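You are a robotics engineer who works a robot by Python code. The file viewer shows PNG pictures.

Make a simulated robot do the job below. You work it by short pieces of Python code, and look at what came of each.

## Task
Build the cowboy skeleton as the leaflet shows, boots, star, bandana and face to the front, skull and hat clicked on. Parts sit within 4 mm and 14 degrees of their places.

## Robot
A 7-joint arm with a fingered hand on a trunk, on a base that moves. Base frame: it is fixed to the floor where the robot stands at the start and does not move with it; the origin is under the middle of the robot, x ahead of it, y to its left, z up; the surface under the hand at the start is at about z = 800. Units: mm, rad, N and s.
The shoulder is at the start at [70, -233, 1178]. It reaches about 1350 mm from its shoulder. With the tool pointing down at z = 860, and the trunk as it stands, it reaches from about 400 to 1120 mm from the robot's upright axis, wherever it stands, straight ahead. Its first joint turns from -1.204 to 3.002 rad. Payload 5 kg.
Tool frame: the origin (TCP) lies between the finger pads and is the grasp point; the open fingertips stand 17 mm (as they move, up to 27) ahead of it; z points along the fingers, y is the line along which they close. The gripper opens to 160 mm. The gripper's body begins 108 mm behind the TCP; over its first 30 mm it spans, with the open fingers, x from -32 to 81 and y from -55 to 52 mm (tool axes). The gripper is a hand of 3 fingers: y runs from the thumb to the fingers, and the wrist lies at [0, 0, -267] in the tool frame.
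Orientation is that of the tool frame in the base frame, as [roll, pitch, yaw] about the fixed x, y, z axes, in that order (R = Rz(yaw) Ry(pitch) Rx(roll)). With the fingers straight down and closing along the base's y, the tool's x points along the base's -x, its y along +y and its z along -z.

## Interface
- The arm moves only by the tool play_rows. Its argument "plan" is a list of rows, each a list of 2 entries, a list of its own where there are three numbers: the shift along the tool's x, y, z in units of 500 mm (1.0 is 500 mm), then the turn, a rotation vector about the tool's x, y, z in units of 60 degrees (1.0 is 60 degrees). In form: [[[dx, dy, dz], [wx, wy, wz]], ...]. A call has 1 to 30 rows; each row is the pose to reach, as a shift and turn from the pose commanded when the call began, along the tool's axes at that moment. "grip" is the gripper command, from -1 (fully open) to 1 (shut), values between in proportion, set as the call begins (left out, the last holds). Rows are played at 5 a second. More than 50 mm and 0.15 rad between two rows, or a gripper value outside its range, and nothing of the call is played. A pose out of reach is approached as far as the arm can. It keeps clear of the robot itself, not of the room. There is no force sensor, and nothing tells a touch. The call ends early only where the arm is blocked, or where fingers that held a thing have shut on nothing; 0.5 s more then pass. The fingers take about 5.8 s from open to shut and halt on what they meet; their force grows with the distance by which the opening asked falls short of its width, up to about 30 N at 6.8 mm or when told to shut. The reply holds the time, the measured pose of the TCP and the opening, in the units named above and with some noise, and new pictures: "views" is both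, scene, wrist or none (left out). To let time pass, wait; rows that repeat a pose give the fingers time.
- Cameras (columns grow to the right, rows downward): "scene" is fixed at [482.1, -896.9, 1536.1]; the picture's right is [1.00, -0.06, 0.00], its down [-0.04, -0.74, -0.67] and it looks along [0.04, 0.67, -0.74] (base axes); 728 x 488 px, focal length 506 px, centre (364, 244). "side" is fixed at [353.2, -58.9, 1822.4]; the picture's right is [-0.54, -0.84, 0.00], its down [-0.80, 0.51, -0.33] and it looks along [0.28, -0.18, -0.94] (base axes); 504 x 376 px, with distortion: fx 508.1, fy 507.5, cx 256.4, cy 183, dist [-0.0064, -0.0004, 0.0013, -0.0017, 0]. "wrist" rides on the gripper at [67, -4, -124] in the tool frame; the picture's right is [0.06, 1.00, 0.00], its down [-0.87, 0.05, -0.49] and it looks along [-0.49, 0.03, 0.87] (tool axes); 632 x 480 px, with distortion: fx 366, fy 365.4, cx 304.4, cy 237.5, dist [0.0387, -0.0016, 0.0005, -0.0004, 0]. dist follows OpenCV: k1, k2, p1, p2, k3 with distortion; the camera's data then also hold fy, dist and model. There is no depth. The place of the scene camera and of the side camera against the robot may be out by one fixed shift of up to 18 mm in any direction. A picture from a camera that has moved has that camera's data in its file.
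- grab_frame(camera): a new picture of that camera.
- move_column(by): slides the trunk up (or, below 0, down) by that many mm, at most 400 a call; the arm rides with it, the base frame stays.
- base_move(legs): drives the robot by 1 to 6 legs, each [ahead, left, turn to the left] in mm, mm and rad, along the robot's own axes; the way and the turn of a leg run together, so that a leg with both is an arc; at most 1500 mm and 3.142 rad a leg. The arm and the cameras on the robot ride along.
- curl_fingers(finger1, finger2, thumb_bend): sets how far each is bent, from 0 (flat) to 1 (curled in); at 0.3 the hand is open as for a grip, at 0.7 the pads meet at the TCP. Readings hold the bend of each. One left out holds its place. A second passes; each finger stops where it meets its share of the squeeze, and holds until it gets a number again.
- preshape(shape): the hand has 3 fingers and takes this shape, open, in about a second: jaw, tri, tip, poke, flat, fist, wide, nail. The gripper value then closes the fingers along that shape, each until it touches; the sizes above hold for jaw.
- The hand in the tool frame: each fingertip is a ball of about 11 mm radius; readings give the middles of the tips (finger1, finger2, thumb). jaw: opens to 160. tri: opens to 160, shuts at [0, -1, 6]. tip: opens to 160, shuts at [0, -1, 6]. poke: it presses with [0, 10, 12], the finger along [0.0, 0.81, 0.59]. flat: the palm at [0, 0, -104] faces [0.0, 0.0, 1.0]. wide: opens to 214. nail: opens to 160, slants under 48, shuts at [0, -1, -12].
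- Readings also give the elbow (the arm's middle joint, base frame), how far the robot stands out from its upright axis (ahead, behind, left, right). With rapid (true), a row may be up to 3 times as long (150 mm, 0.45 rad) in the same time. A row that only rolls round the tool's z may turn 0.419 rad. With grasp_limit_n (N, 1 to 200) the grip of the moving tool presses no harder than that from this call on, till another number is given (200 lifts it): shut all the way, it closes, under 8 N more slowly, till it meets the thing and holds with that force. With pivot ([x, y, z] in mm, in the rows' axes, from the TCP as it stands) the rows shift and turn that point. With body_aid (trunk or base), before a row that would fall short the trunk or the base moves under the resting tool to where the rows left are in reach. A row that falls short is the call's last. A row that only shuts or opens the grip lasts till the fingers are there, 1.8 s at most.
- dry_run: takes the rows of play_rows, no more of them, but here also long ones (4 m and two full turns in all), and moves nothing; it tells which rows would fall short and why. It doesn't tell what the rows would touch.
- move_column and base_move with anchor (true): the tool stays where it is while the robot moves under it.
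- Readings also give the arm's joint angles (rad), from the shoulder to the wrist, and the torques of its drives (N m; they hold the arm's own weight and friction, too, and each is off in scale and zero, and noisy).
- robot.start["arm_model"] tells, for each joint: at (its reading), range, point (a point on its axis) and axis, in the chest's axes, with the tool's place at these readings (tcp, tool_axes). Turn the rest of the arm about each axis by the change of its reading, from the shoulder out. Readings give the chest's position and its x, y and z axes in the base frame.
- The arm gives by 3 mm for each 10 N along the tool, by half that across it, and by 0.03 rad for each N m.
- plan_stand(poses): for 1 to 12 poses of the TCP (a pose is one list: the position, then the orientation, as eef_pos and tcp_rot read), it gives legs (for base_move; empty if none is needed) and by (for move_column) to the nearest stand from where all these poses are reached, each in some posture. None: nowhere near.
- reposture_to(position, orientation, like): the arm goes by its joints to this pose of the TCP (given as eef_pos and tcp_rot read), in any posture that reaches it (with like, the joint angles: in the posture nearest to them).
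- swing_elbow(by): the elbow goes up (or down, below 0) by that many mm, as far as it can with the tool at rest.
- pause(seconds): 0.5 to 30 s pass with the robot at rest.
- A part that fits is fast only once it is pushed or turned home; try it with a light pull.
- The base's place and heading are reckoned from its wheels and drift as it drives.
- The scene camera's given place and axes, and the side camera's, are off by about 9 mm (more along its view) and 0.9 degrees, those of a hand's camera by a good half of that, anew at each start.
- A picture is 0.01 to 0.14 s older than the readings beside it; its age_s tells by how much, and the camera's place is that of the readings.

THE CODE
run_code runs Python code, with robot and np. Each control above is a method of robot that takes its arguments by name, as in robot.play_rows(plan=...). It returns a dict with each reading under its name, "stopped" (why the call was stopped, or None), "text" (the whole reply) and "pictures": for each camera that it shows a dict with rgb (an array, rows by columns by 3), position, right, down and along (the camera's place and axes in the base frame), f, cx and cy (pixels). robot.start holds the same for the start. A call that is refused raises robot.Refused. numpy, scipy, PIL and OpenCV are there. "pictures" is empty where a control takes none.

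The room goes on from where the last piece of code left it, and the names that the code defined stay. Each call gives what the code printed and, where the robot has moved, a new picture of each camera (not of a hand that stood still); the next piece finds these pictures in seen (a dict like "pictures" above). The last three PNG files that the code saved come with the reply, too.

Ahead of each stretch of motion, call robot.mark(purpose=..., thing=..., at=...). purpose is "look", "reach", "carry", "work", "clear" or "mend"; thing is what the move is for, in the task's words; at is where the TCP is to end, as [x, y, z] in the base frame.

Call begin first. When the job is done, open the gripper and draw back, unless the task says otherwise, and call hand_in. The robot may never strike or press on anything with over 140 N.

Request:
begin()

```text
The code runs in /workdir/runs/start0.
time: 0.0
eef_pos: [688.5, -92.9, 1053.1]
tcp_rot: [-3.14, -0.001, 3.14]
grip_width: 159.8
shape: jaw
bend: [0.3, 0.3, 0.3]
fingertips: [[15.0, 90.1, 7.4], [-14.5, 89.9, 7.0], [0.2, -92.7, 5.1]]
joint angles: [2.119, 0.524, -1.798, 1.927, -1.461, 0.456, 1.374]
joint torques: [49.32, -3.83, 17.28, -5.61, -0.06, -0.03, -0.07]
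elbow: [505.2, -480.4, 1432.5]
trunk travel left (down, up): [-568.0, 372.0]
robot x, y, heading: [-1.3, -0.1, 0.005]
stands out: [745.0, 280.0, 280.0, 572.0]
chest position: [5.0, -3.7, 1177.1]
chest axes: [[1.0, 0.0, -0.0044], [0.0, 1.0, 0.0032], [0.0044, -0.0032, 1.0]]
at 0 s; pictures: scene, wrist, side
```

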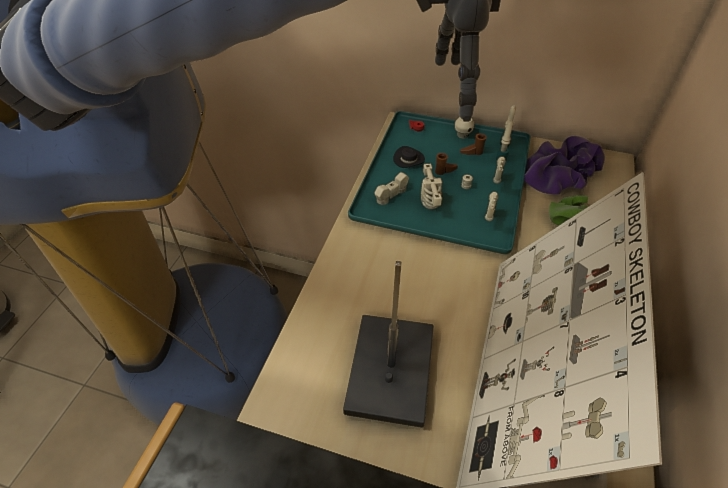

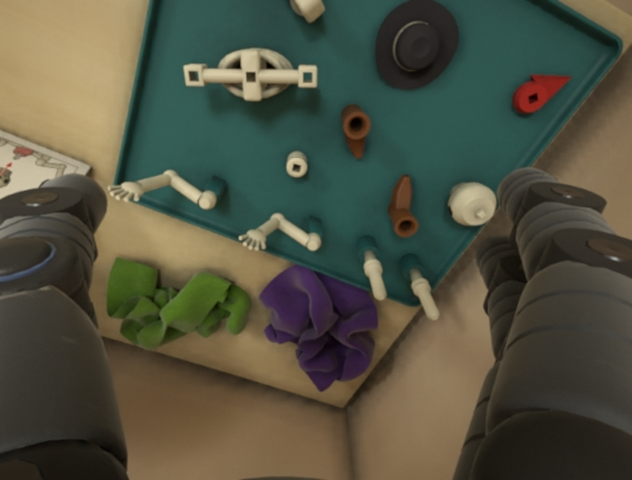

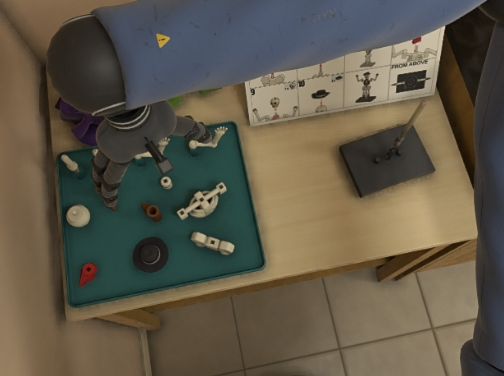

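```python
import cv2, json
from PIL import Image
print({k:(v if k not in('pictures','text') else '') for k,v in robot.start.items()})
P=robot.start['pictures']
for k,v in P.items(): print(k,{a:b for a,b in v.items() if a!='rgb'})
def crop(im,box,s,name):
    x0,y0,x1,y1=box
    c=cv2.resize(np.ascontiguousarray(im[y0:y1,x0:x1]),None,fx=s,fy=s,interpolation=cv2.INTER_CUBIC)
    Image.fromarray(c).save(name); return c
c=crop(P['scene']['rgb'],(440,160,680,488),4,'a.png')
Image.fromarray(np.rot90(c,1)).save('a.png')
crop(P['scene']['rgb'],(340,90,560,260),5,'b.png')
crop(P['side']['rgb'],(40,20,460,320),3,'c.png')
```

```text
{'stopped': None, 'text': '', 'time': 0.0, 'eef_pos': [688.5, -92.9, 1053.1], 'tcp_rot': [-3.14, -0.001, 3.14], 'grip_width': 159.8, 'shape': 'jaw', 'bend': [0.3, 0.3, 0.3], 'fingertips': [[15.0, 90.1, 7.4], [-14.5, 89.9, 7.0], [0.2, -92.7, 5.1]], 'joint angles': [2.119, 0.524, -1.798, 1.927, -1.461, 0.456, 1.374], 'joint torques': [49.32, -3.83, 17.28, -5.61, -0.06, -0.03, -0.07], 'elbow': [505.2, -480.4, 1432.5], 'trunk travel left (down, up)': [-568.0, 372.0], 'robot x, y, heading': [-1.3, -0.1, 0.005], 'stands out': [745.0, 280.0, 280.0, 572.0], 'chest position': [5.0, -3.7, 1177.1], 'chest axes': [[1.0, 0.0, -0.0044], [0.0, 1.0, 0.0032], [0.0044, -0.0032, 1.0]], 'pictures': '', 'arm_model': {'at': [2.11831, 0.52412, -1.79839, 1.92615, -1.46136, 0.45588, 1.37288], 'range': [[-1.15192, 2.96706], [-0.40143, 2.56563], [-2.56563, 2.56563], [0.03491, 2.51327], [-1.46608, 1.46608], [-2.00713, 2.00713], [-3.00197, 3.00197]], 'point': [[64.8, -141.5, 1.3], [64.8, -229.4, 1.6], [189.0, -313.5, 78.3], [498.9, -477.9, 259.7], [635.3, -75.3, 233.5], [676.6, -84.0, 149.3], [677.1, -84.3, 94.3]], 'axis': [[0.0, -1.0, 0.0032], [0.5243, -0.0027, -0.8515], [0.7372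, -0.499, 0.4555], [-0.4146, 0.1982, 0.8882], [0.8768, -0.1743, 0.4482], [0.1969, 0.9804, -0.0039], [0.0079, -0.0056, -1.0]], 'slides': [False, False, False, False, False, False, False], 'tcp': [678.8, -85.4, -117.4], 'tool_axes': [[-1.0, 0.0003, -0.0079], [0.0003, 1.0, -0.0056], [0.0079, -0.0056, -1.0]]}}
scene {'position': array([ 482.1, -896.9, 1536.1]), 'right': array([ 0.9985, -0.0554,  0.    ]), 'down': array([-0.0409, -0.7383, -0.6732]), 'along': array([ 0.0373,  0.6722, -0.7394]), 'f': 505.6, 'cx': 364.0, 'cy': 244.0, 'age_s': 0.041}
wrist {'position': array([ 621.8,  -95.9, 1176.2]), 'right': array([-0.0618,  0.9981,  0.0026]), 'down': array([0.8695, 0.0525, 0.4911]), 'along': array([ 0.4901,  0.0326, -0.8711]), 'f': 366.0, 'cx': 304.4, 'cy': 237.5, 'fy': 365.4, 'dist': array([ 0.0387, -0.0016,  0.0005, -0.0004,  0.    ]), 'model': 'radial', 'age_s': 0.036}
side {'position': array([ 353.2,  -58.9, 1822.4]), 'right': array([-0.5367, -0.8438,  0.    ]), 'down': array([-0.796 ,  0.5063, -0.3317]), 'along': array([ 0.2799, -0.178 , -0.9434]), 'f': 508.1, 'cx': 256.4, 'cy': 183.0, 'fy': 507.5, 'dist': array([-0.0064, -0.0004,  0.0013, -0.0017,  0.    ]), 'model': 'radial', 'age_s': 0.025}
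at 0 s; pictures: a.png, b.png, c.png
```

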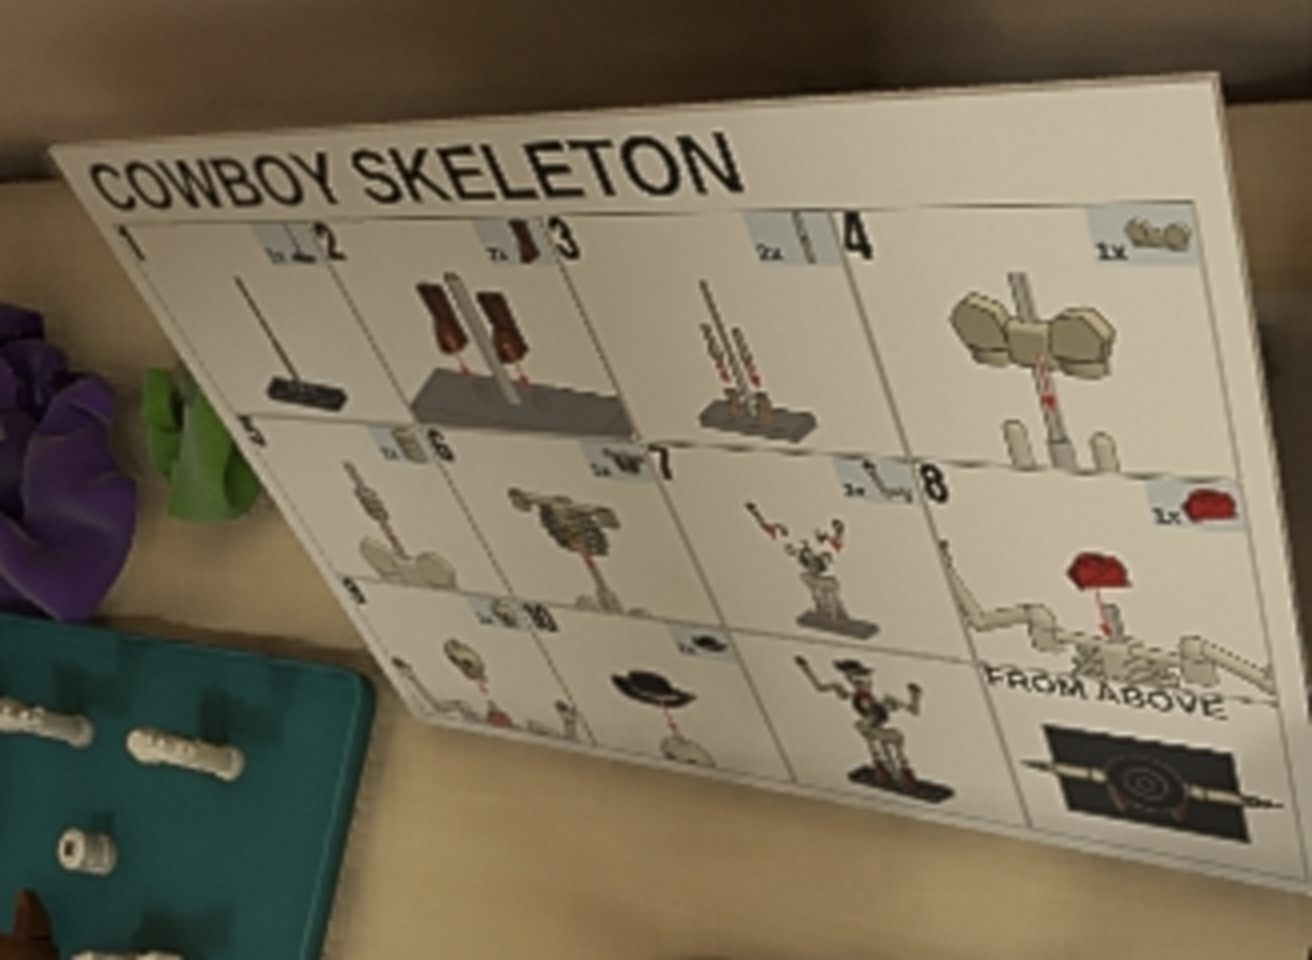

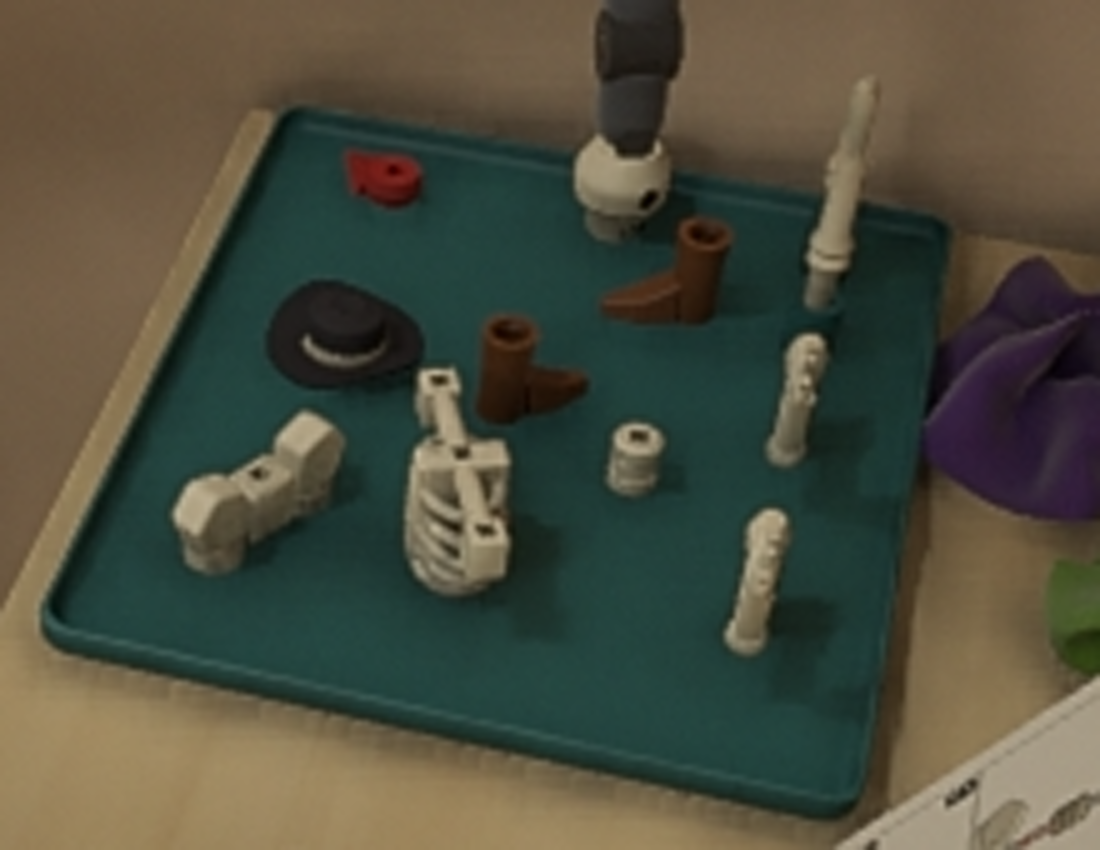

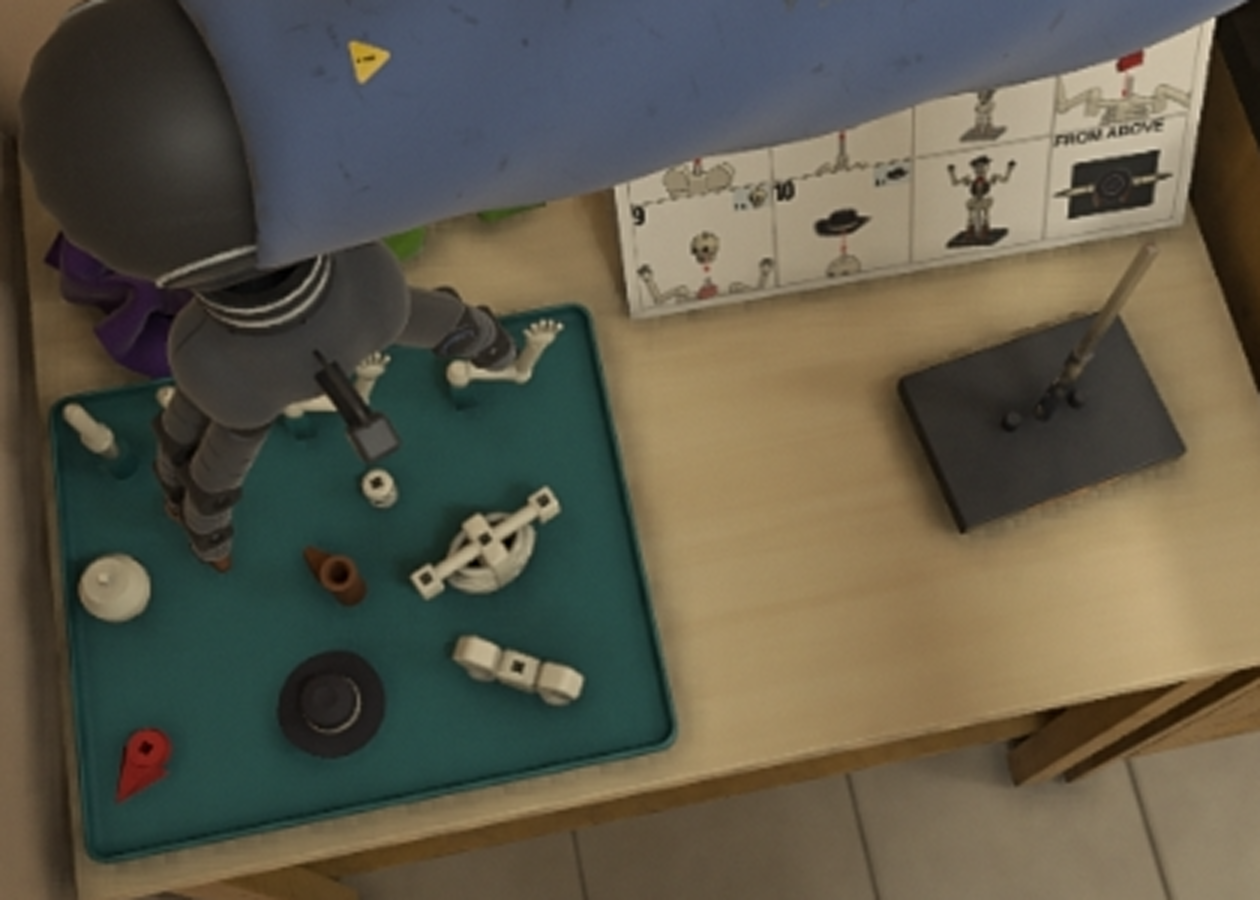

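```python
def avg(cam,n=8):
    fr=[robot.grab_frame(camera=cam) for i in range(n)]
    p=dict(fr[-1]['pictures'][cam])
    a=np.mean([f['pictures'][cam]['rgb'].astype(np.float32) for f in fr],0)
    p['rgb']=a.clip(0,255).astype(np.uint8); p['f32']=a
    for k in ('position','right','down','along'):
        p[k]=np.mean([f['pictures'][cam][k] for f in fr],0)
    p['last']={k:v for k,v in fr[-1].items() if k not in('pictures',)}
    return p
S0={c:avg(c,10) for c in ('scene','side','wrist')}
print(S0['wrist']['last'])
print({k:v for k,v in S0['wrist'].items() if k in('position','right','down','along')})
im=S0['scene']['rgb']
src=np.float32([[642,173],[661,464],[457.5,487],[499,264]])
W,H=1600,1200
M=cv2.getPerspectiveTransform(src,np.float32([[0,0],[W,0],[W,H],[0,H]]))
Image.fromarray(cv2.warpPerspective(im,M,(W,H),flags=cv2.INTER_CUBIC)).save('a.png')
crop(S0['wrist']['rgb'],(90,0,632,340),3,'b.png')
crop(S0['scene']['rgb'],(320,240,460,440),6,'c.png')
```

```text
{'stopped': None, 'text': 'taken', 'taken': ''}
{'position': array([ 621.8,  -95.9, 1176.2]), 'right': array([-0.0618,  0.9981,  0.0026]), 'down': array([0.8695, 0.0525, 0.4911]), 'along': array([ 0.4901,  0.0326, -0.8711])}
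at 0 s; pictures: a.png, b.png, c.png
```

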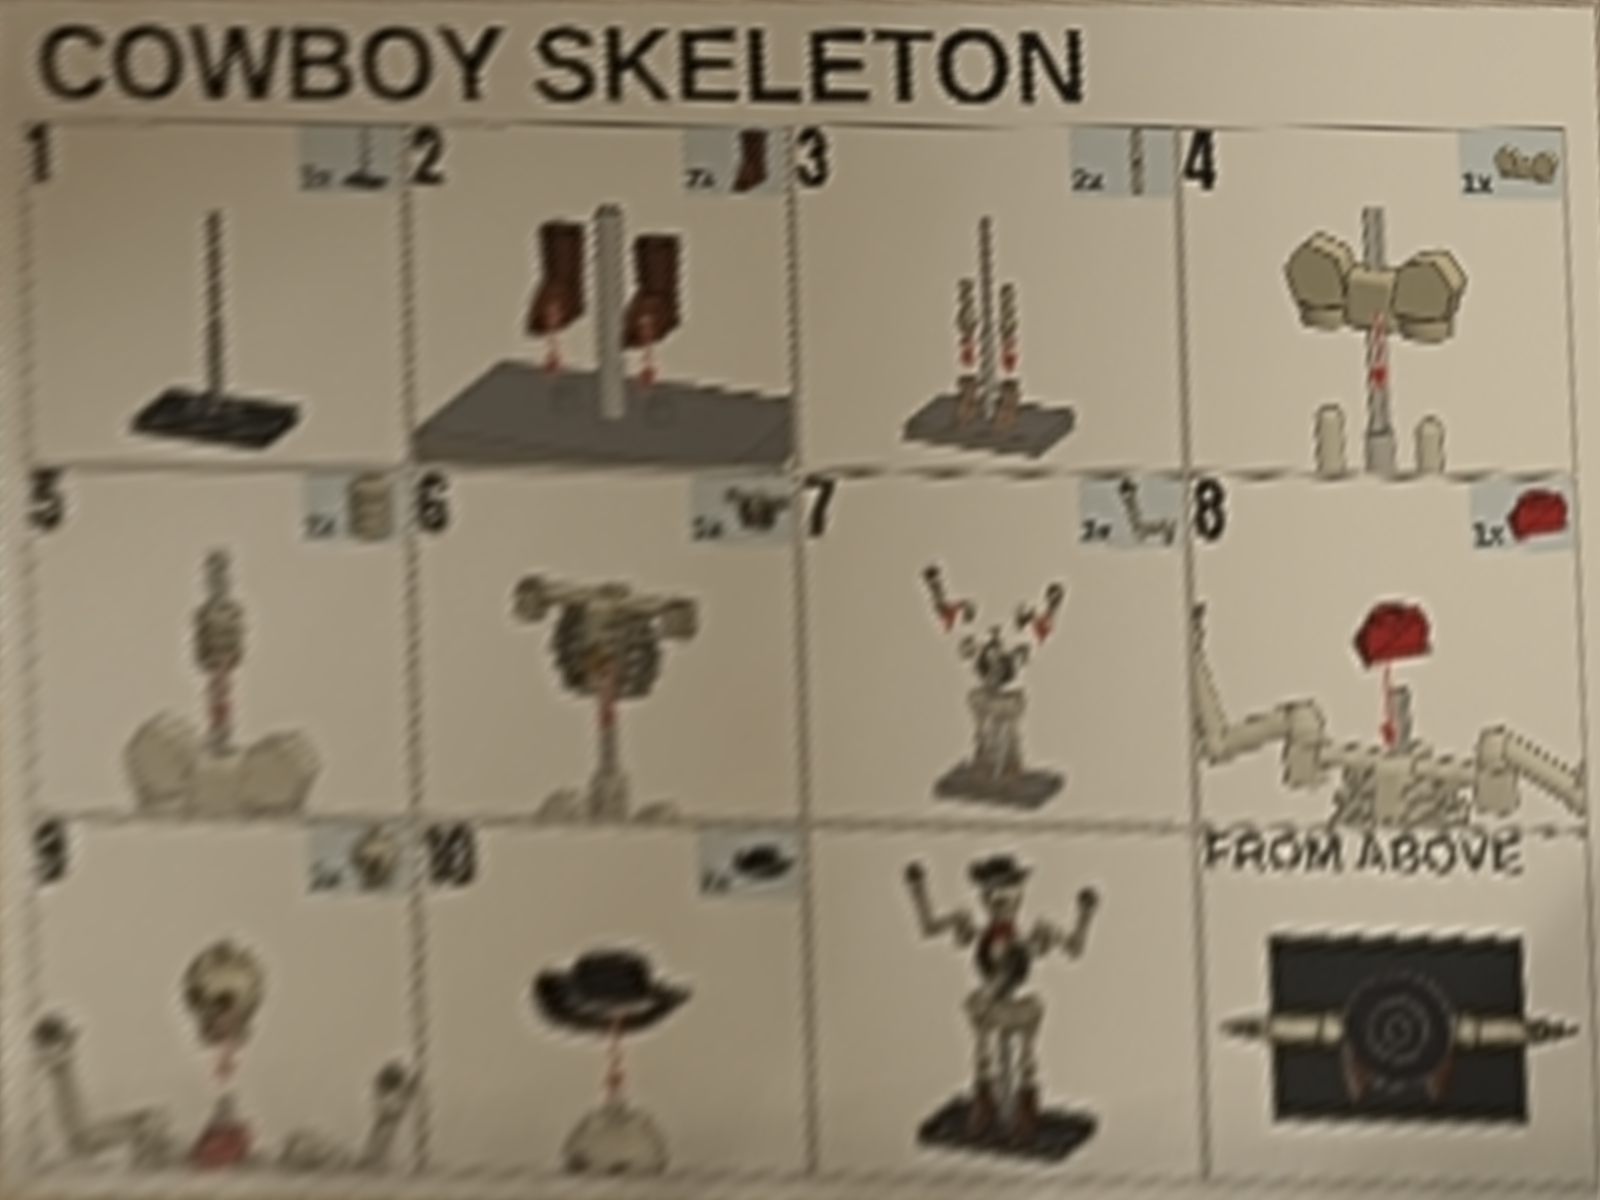

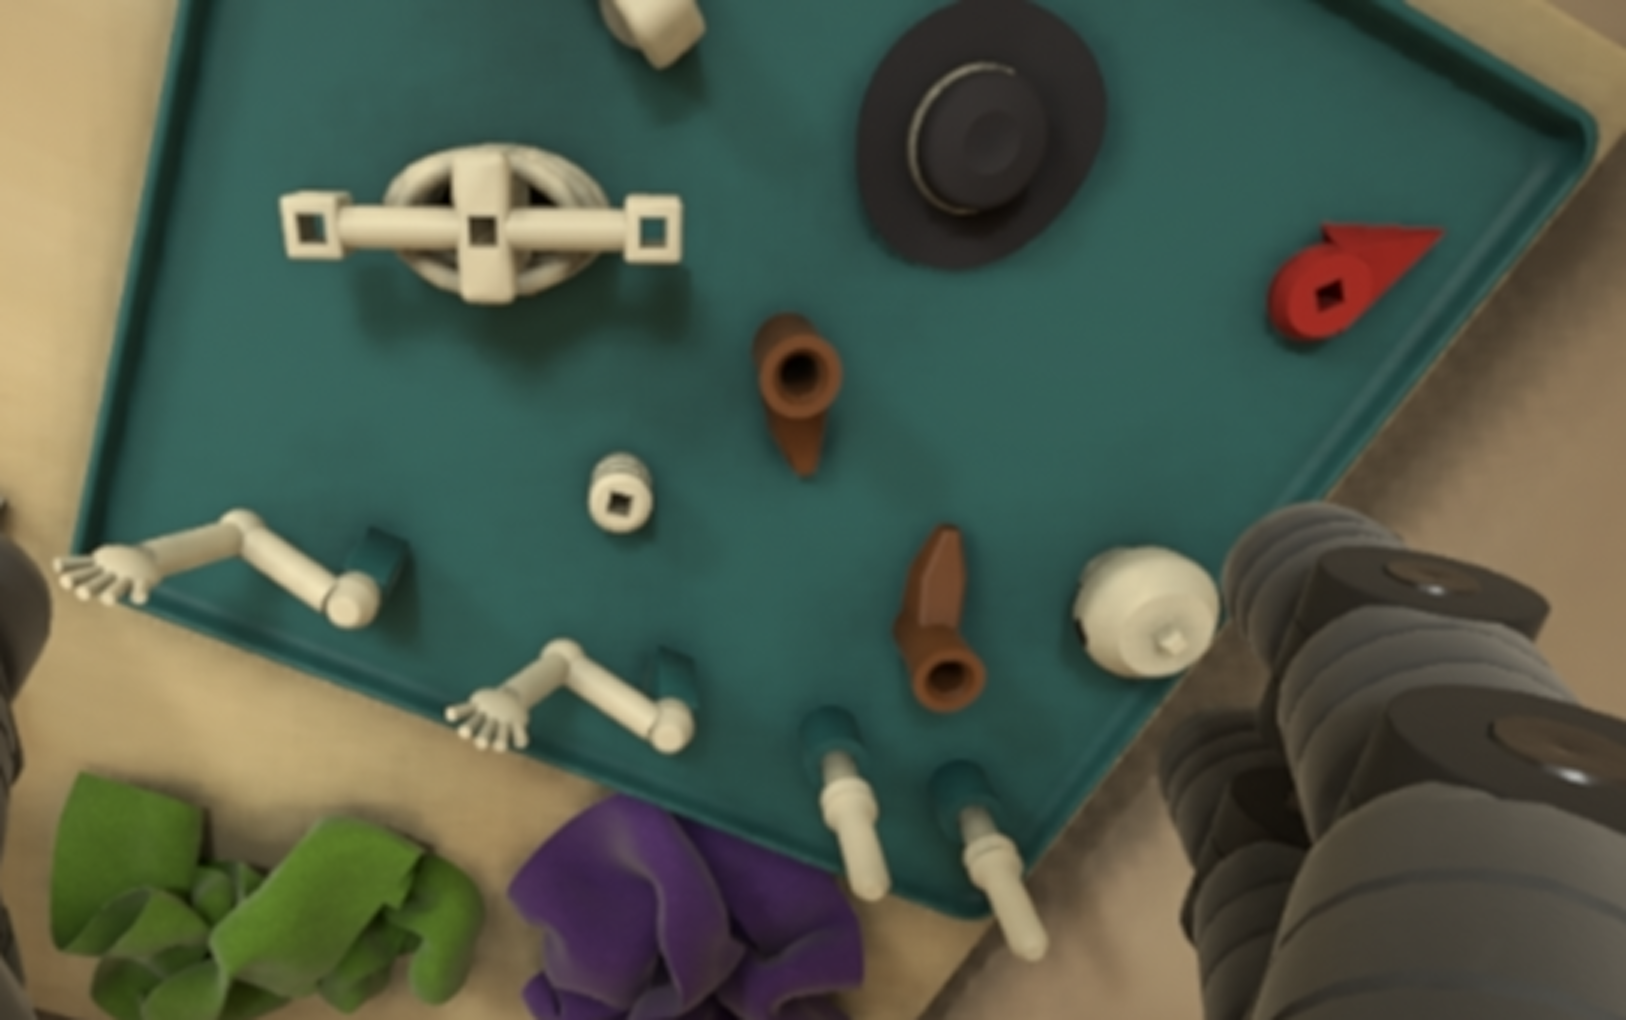

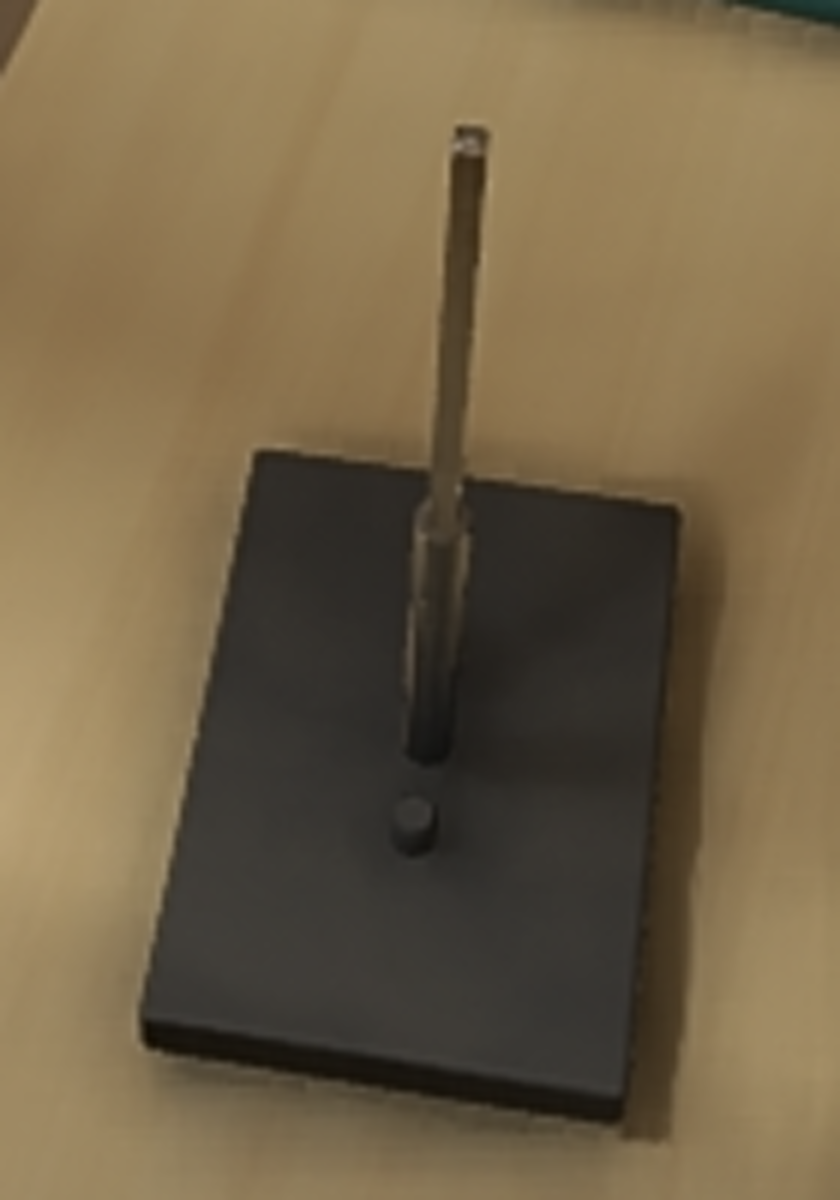

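```python
def gcrop(p,box,s,name,gain=1.0,gamma=1.0,step=10,pts=None,lines=None):
    im=p['f32'] if 'f32' in p else p['rgb'].astype(np.float32)
    x0,y0,x1,y1=box
    c=cv2.resize(np.ascontiguousarray(im[y0:y1,x0:x1]),None,fx=s,fy=s,interpolation=cv2.INTER_CUBIC)
    c=(255*np.clip(c*gain/255,0,1)**gamma).astype(np.uint8)
    T=lambda u,v:(int(round((u-x0+.5)*s-.5)),int(round((v-y0+.5)*s-.5)))
    for x in range((x0+step-1)//step*step,x1,step):
        X=T(x,0)[0]; cv2.line(c,(X,0),(X,8),(255,255,0),1); cv2.putText(c,str(x),(X-12,22),0,0.4,(255,255,0),1)
    for y in range((y0+step-1)//step*step,y1,step):
        Y=T(0,y)[1]; cv2.line(c,(0,Y),(8,Y),(255,255,0),1); cv2.putText(c,str(y),(10,Y+4),0,0.4,(255,255,0),1)
    if pts is not None:
        for q in pts: cv2.drawMarker(c,T(*q),(0,255,255),cv2.MARKER_CROSS,9,1)
    if lines is not None:
        for L in lines:
            cv2.polylines(c,[np.array([T(*q) for q in L],np.int32)],False,(0,255,255),1,cv2.LINE_AA)
    if name: Image.fromarray(c).save(name)
    return c
gcrop(S0['side'],(330,90,450,210),10,'a.png',gamma=0.7)
gcrop(S0['side'],(50,110,280,320),6,'b.png',gamma=0.8)
gcrop(S0['scene'],(340,90,540,260),7,'c.png',gamma=0.8)
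```

```text
at 0 s; pictures: a.png, b.png, c.png
```

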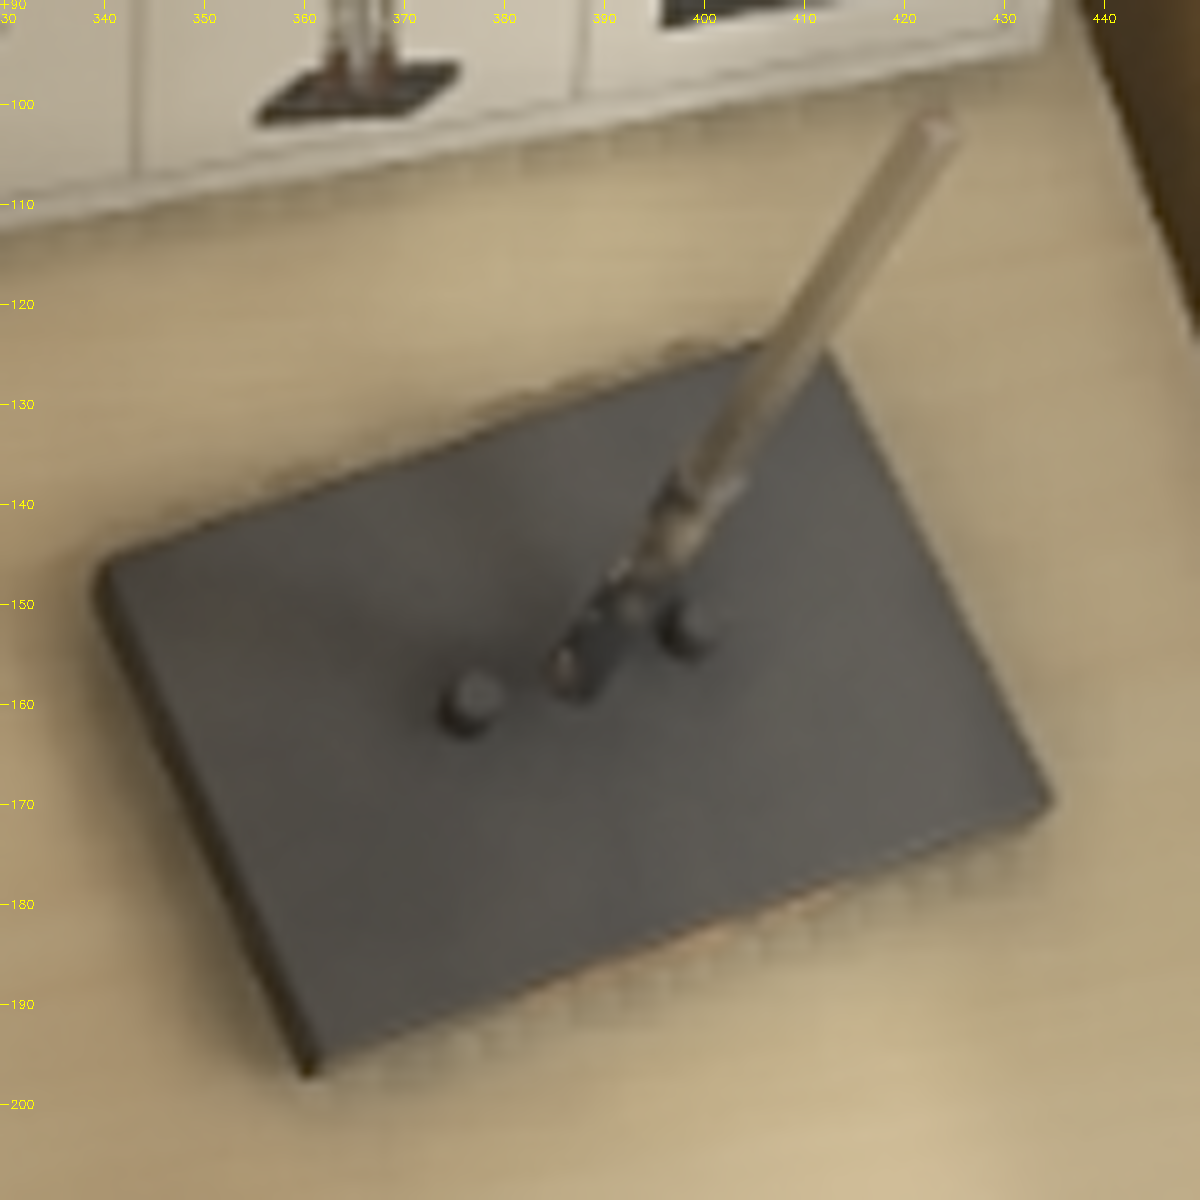

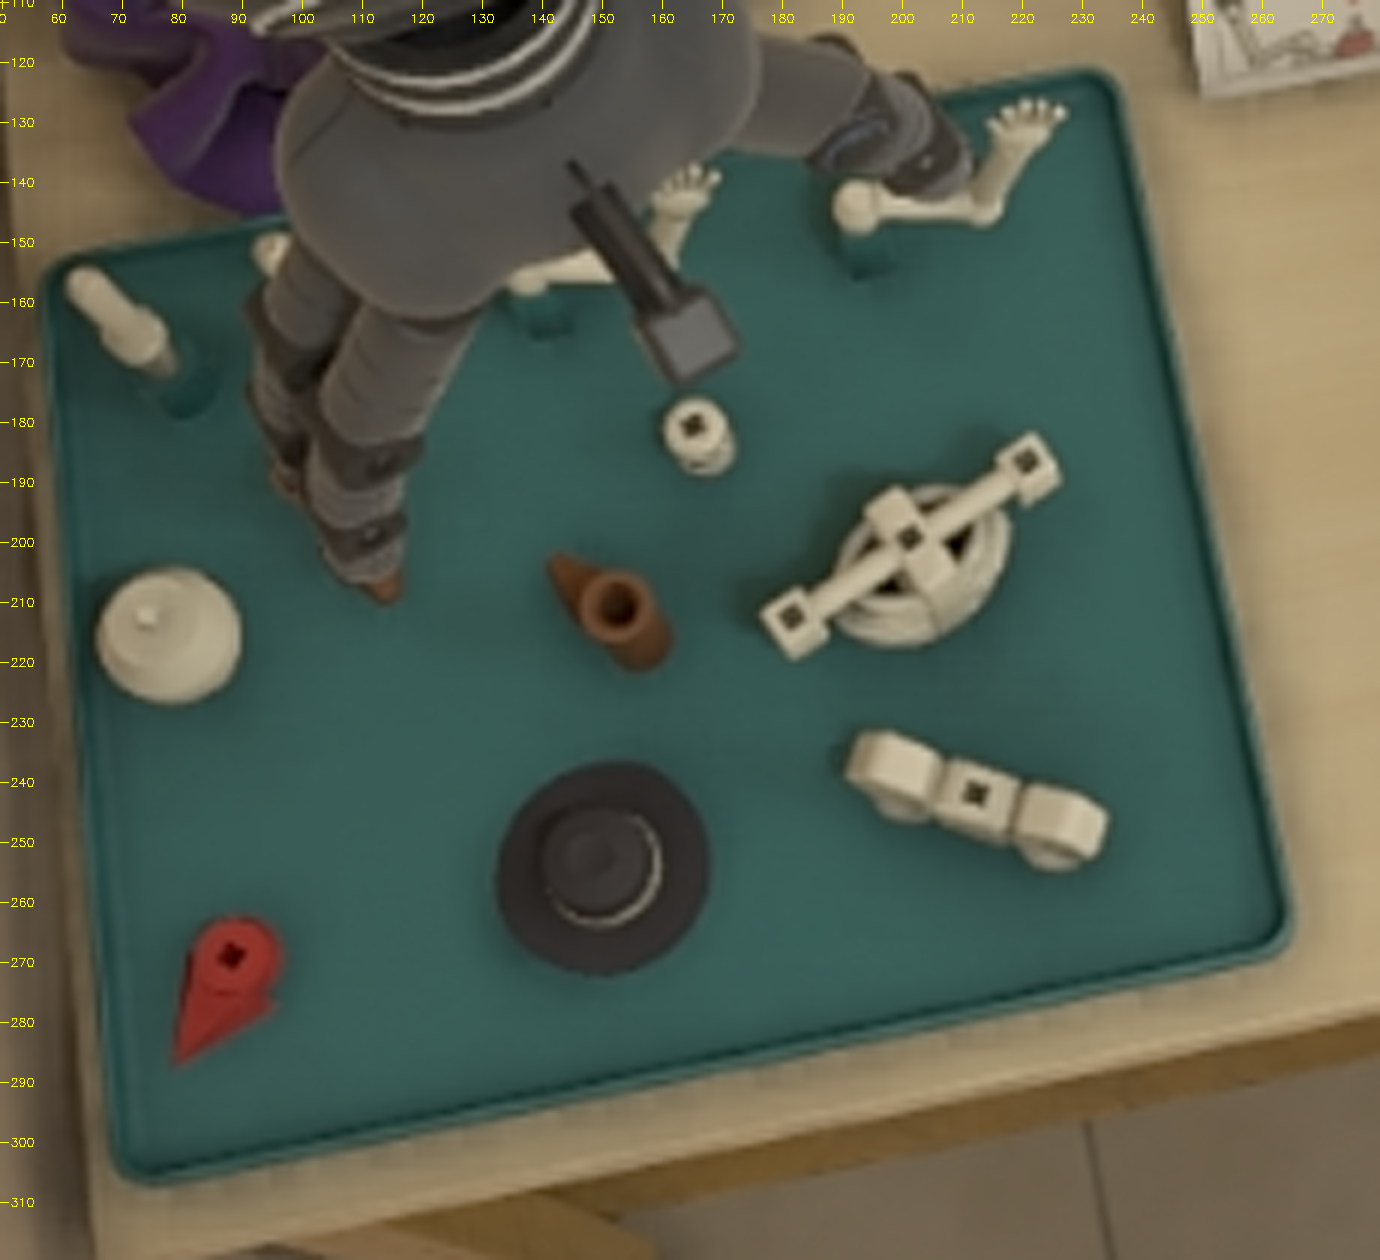

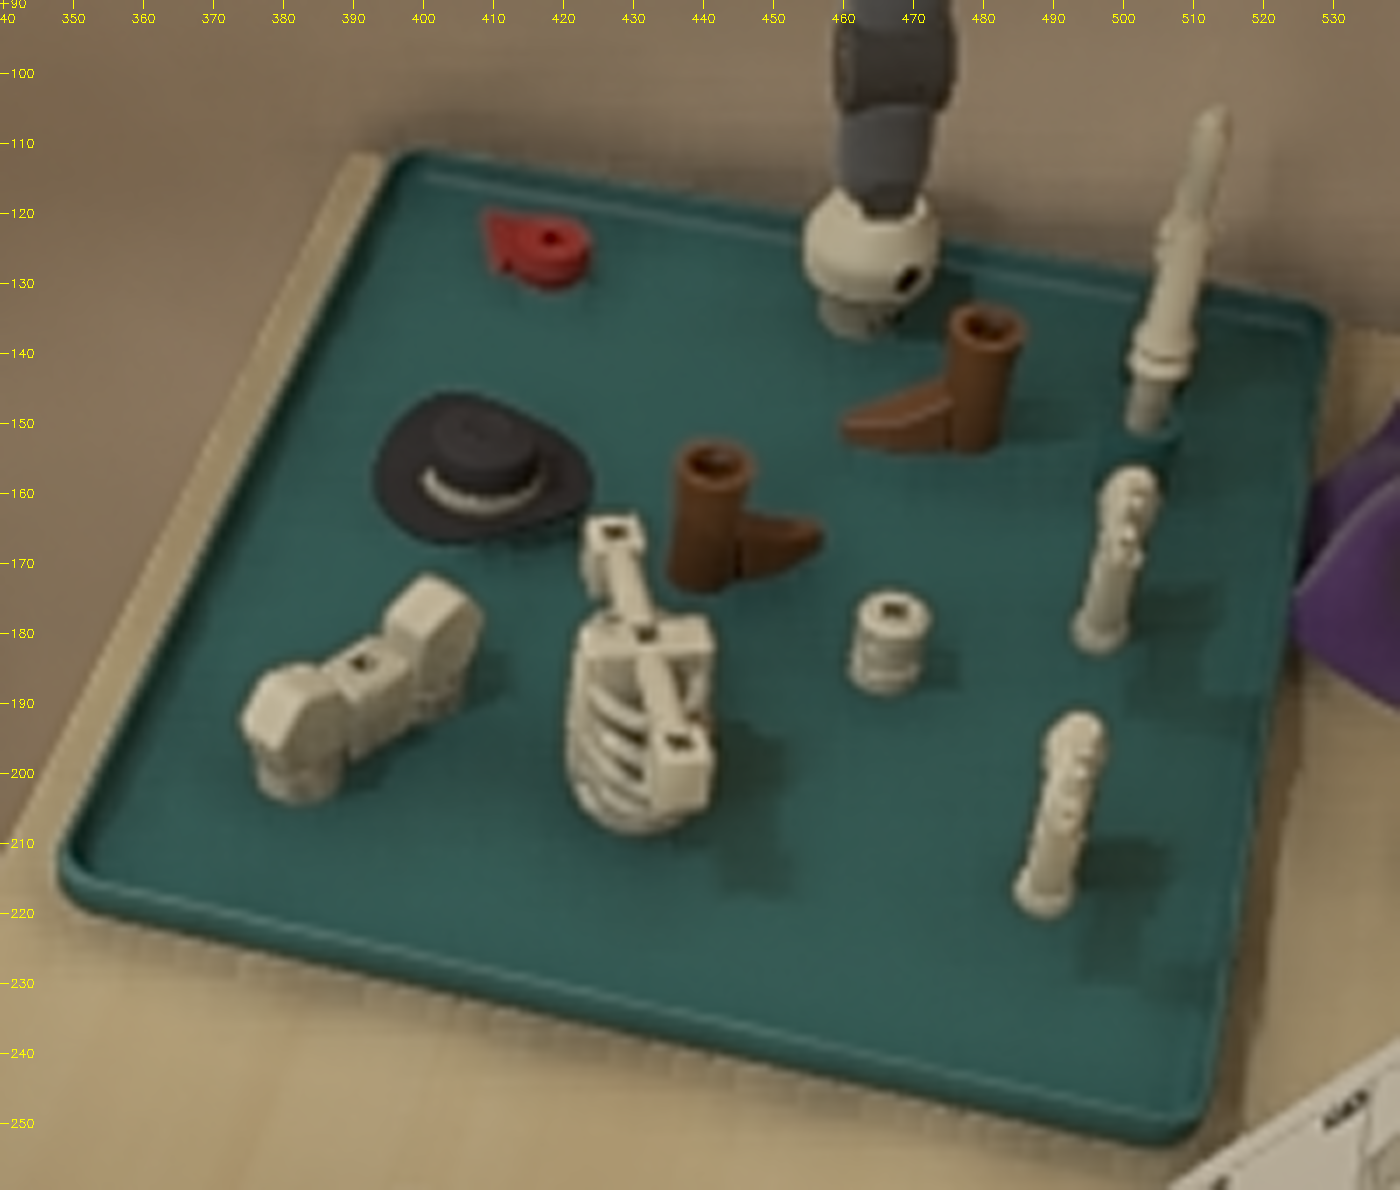

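```python
gcrop(S0['wrist'],(170,30,390,200),7,'a.png')
gcrop(S0['wrist'],(340,60,580,330),5,'b.png')
gcrop(S0['wrist'],(100,150,340,270),6,'c.png')
```

```text
at 0 s; pictures: a.png, b.png, c.png
```

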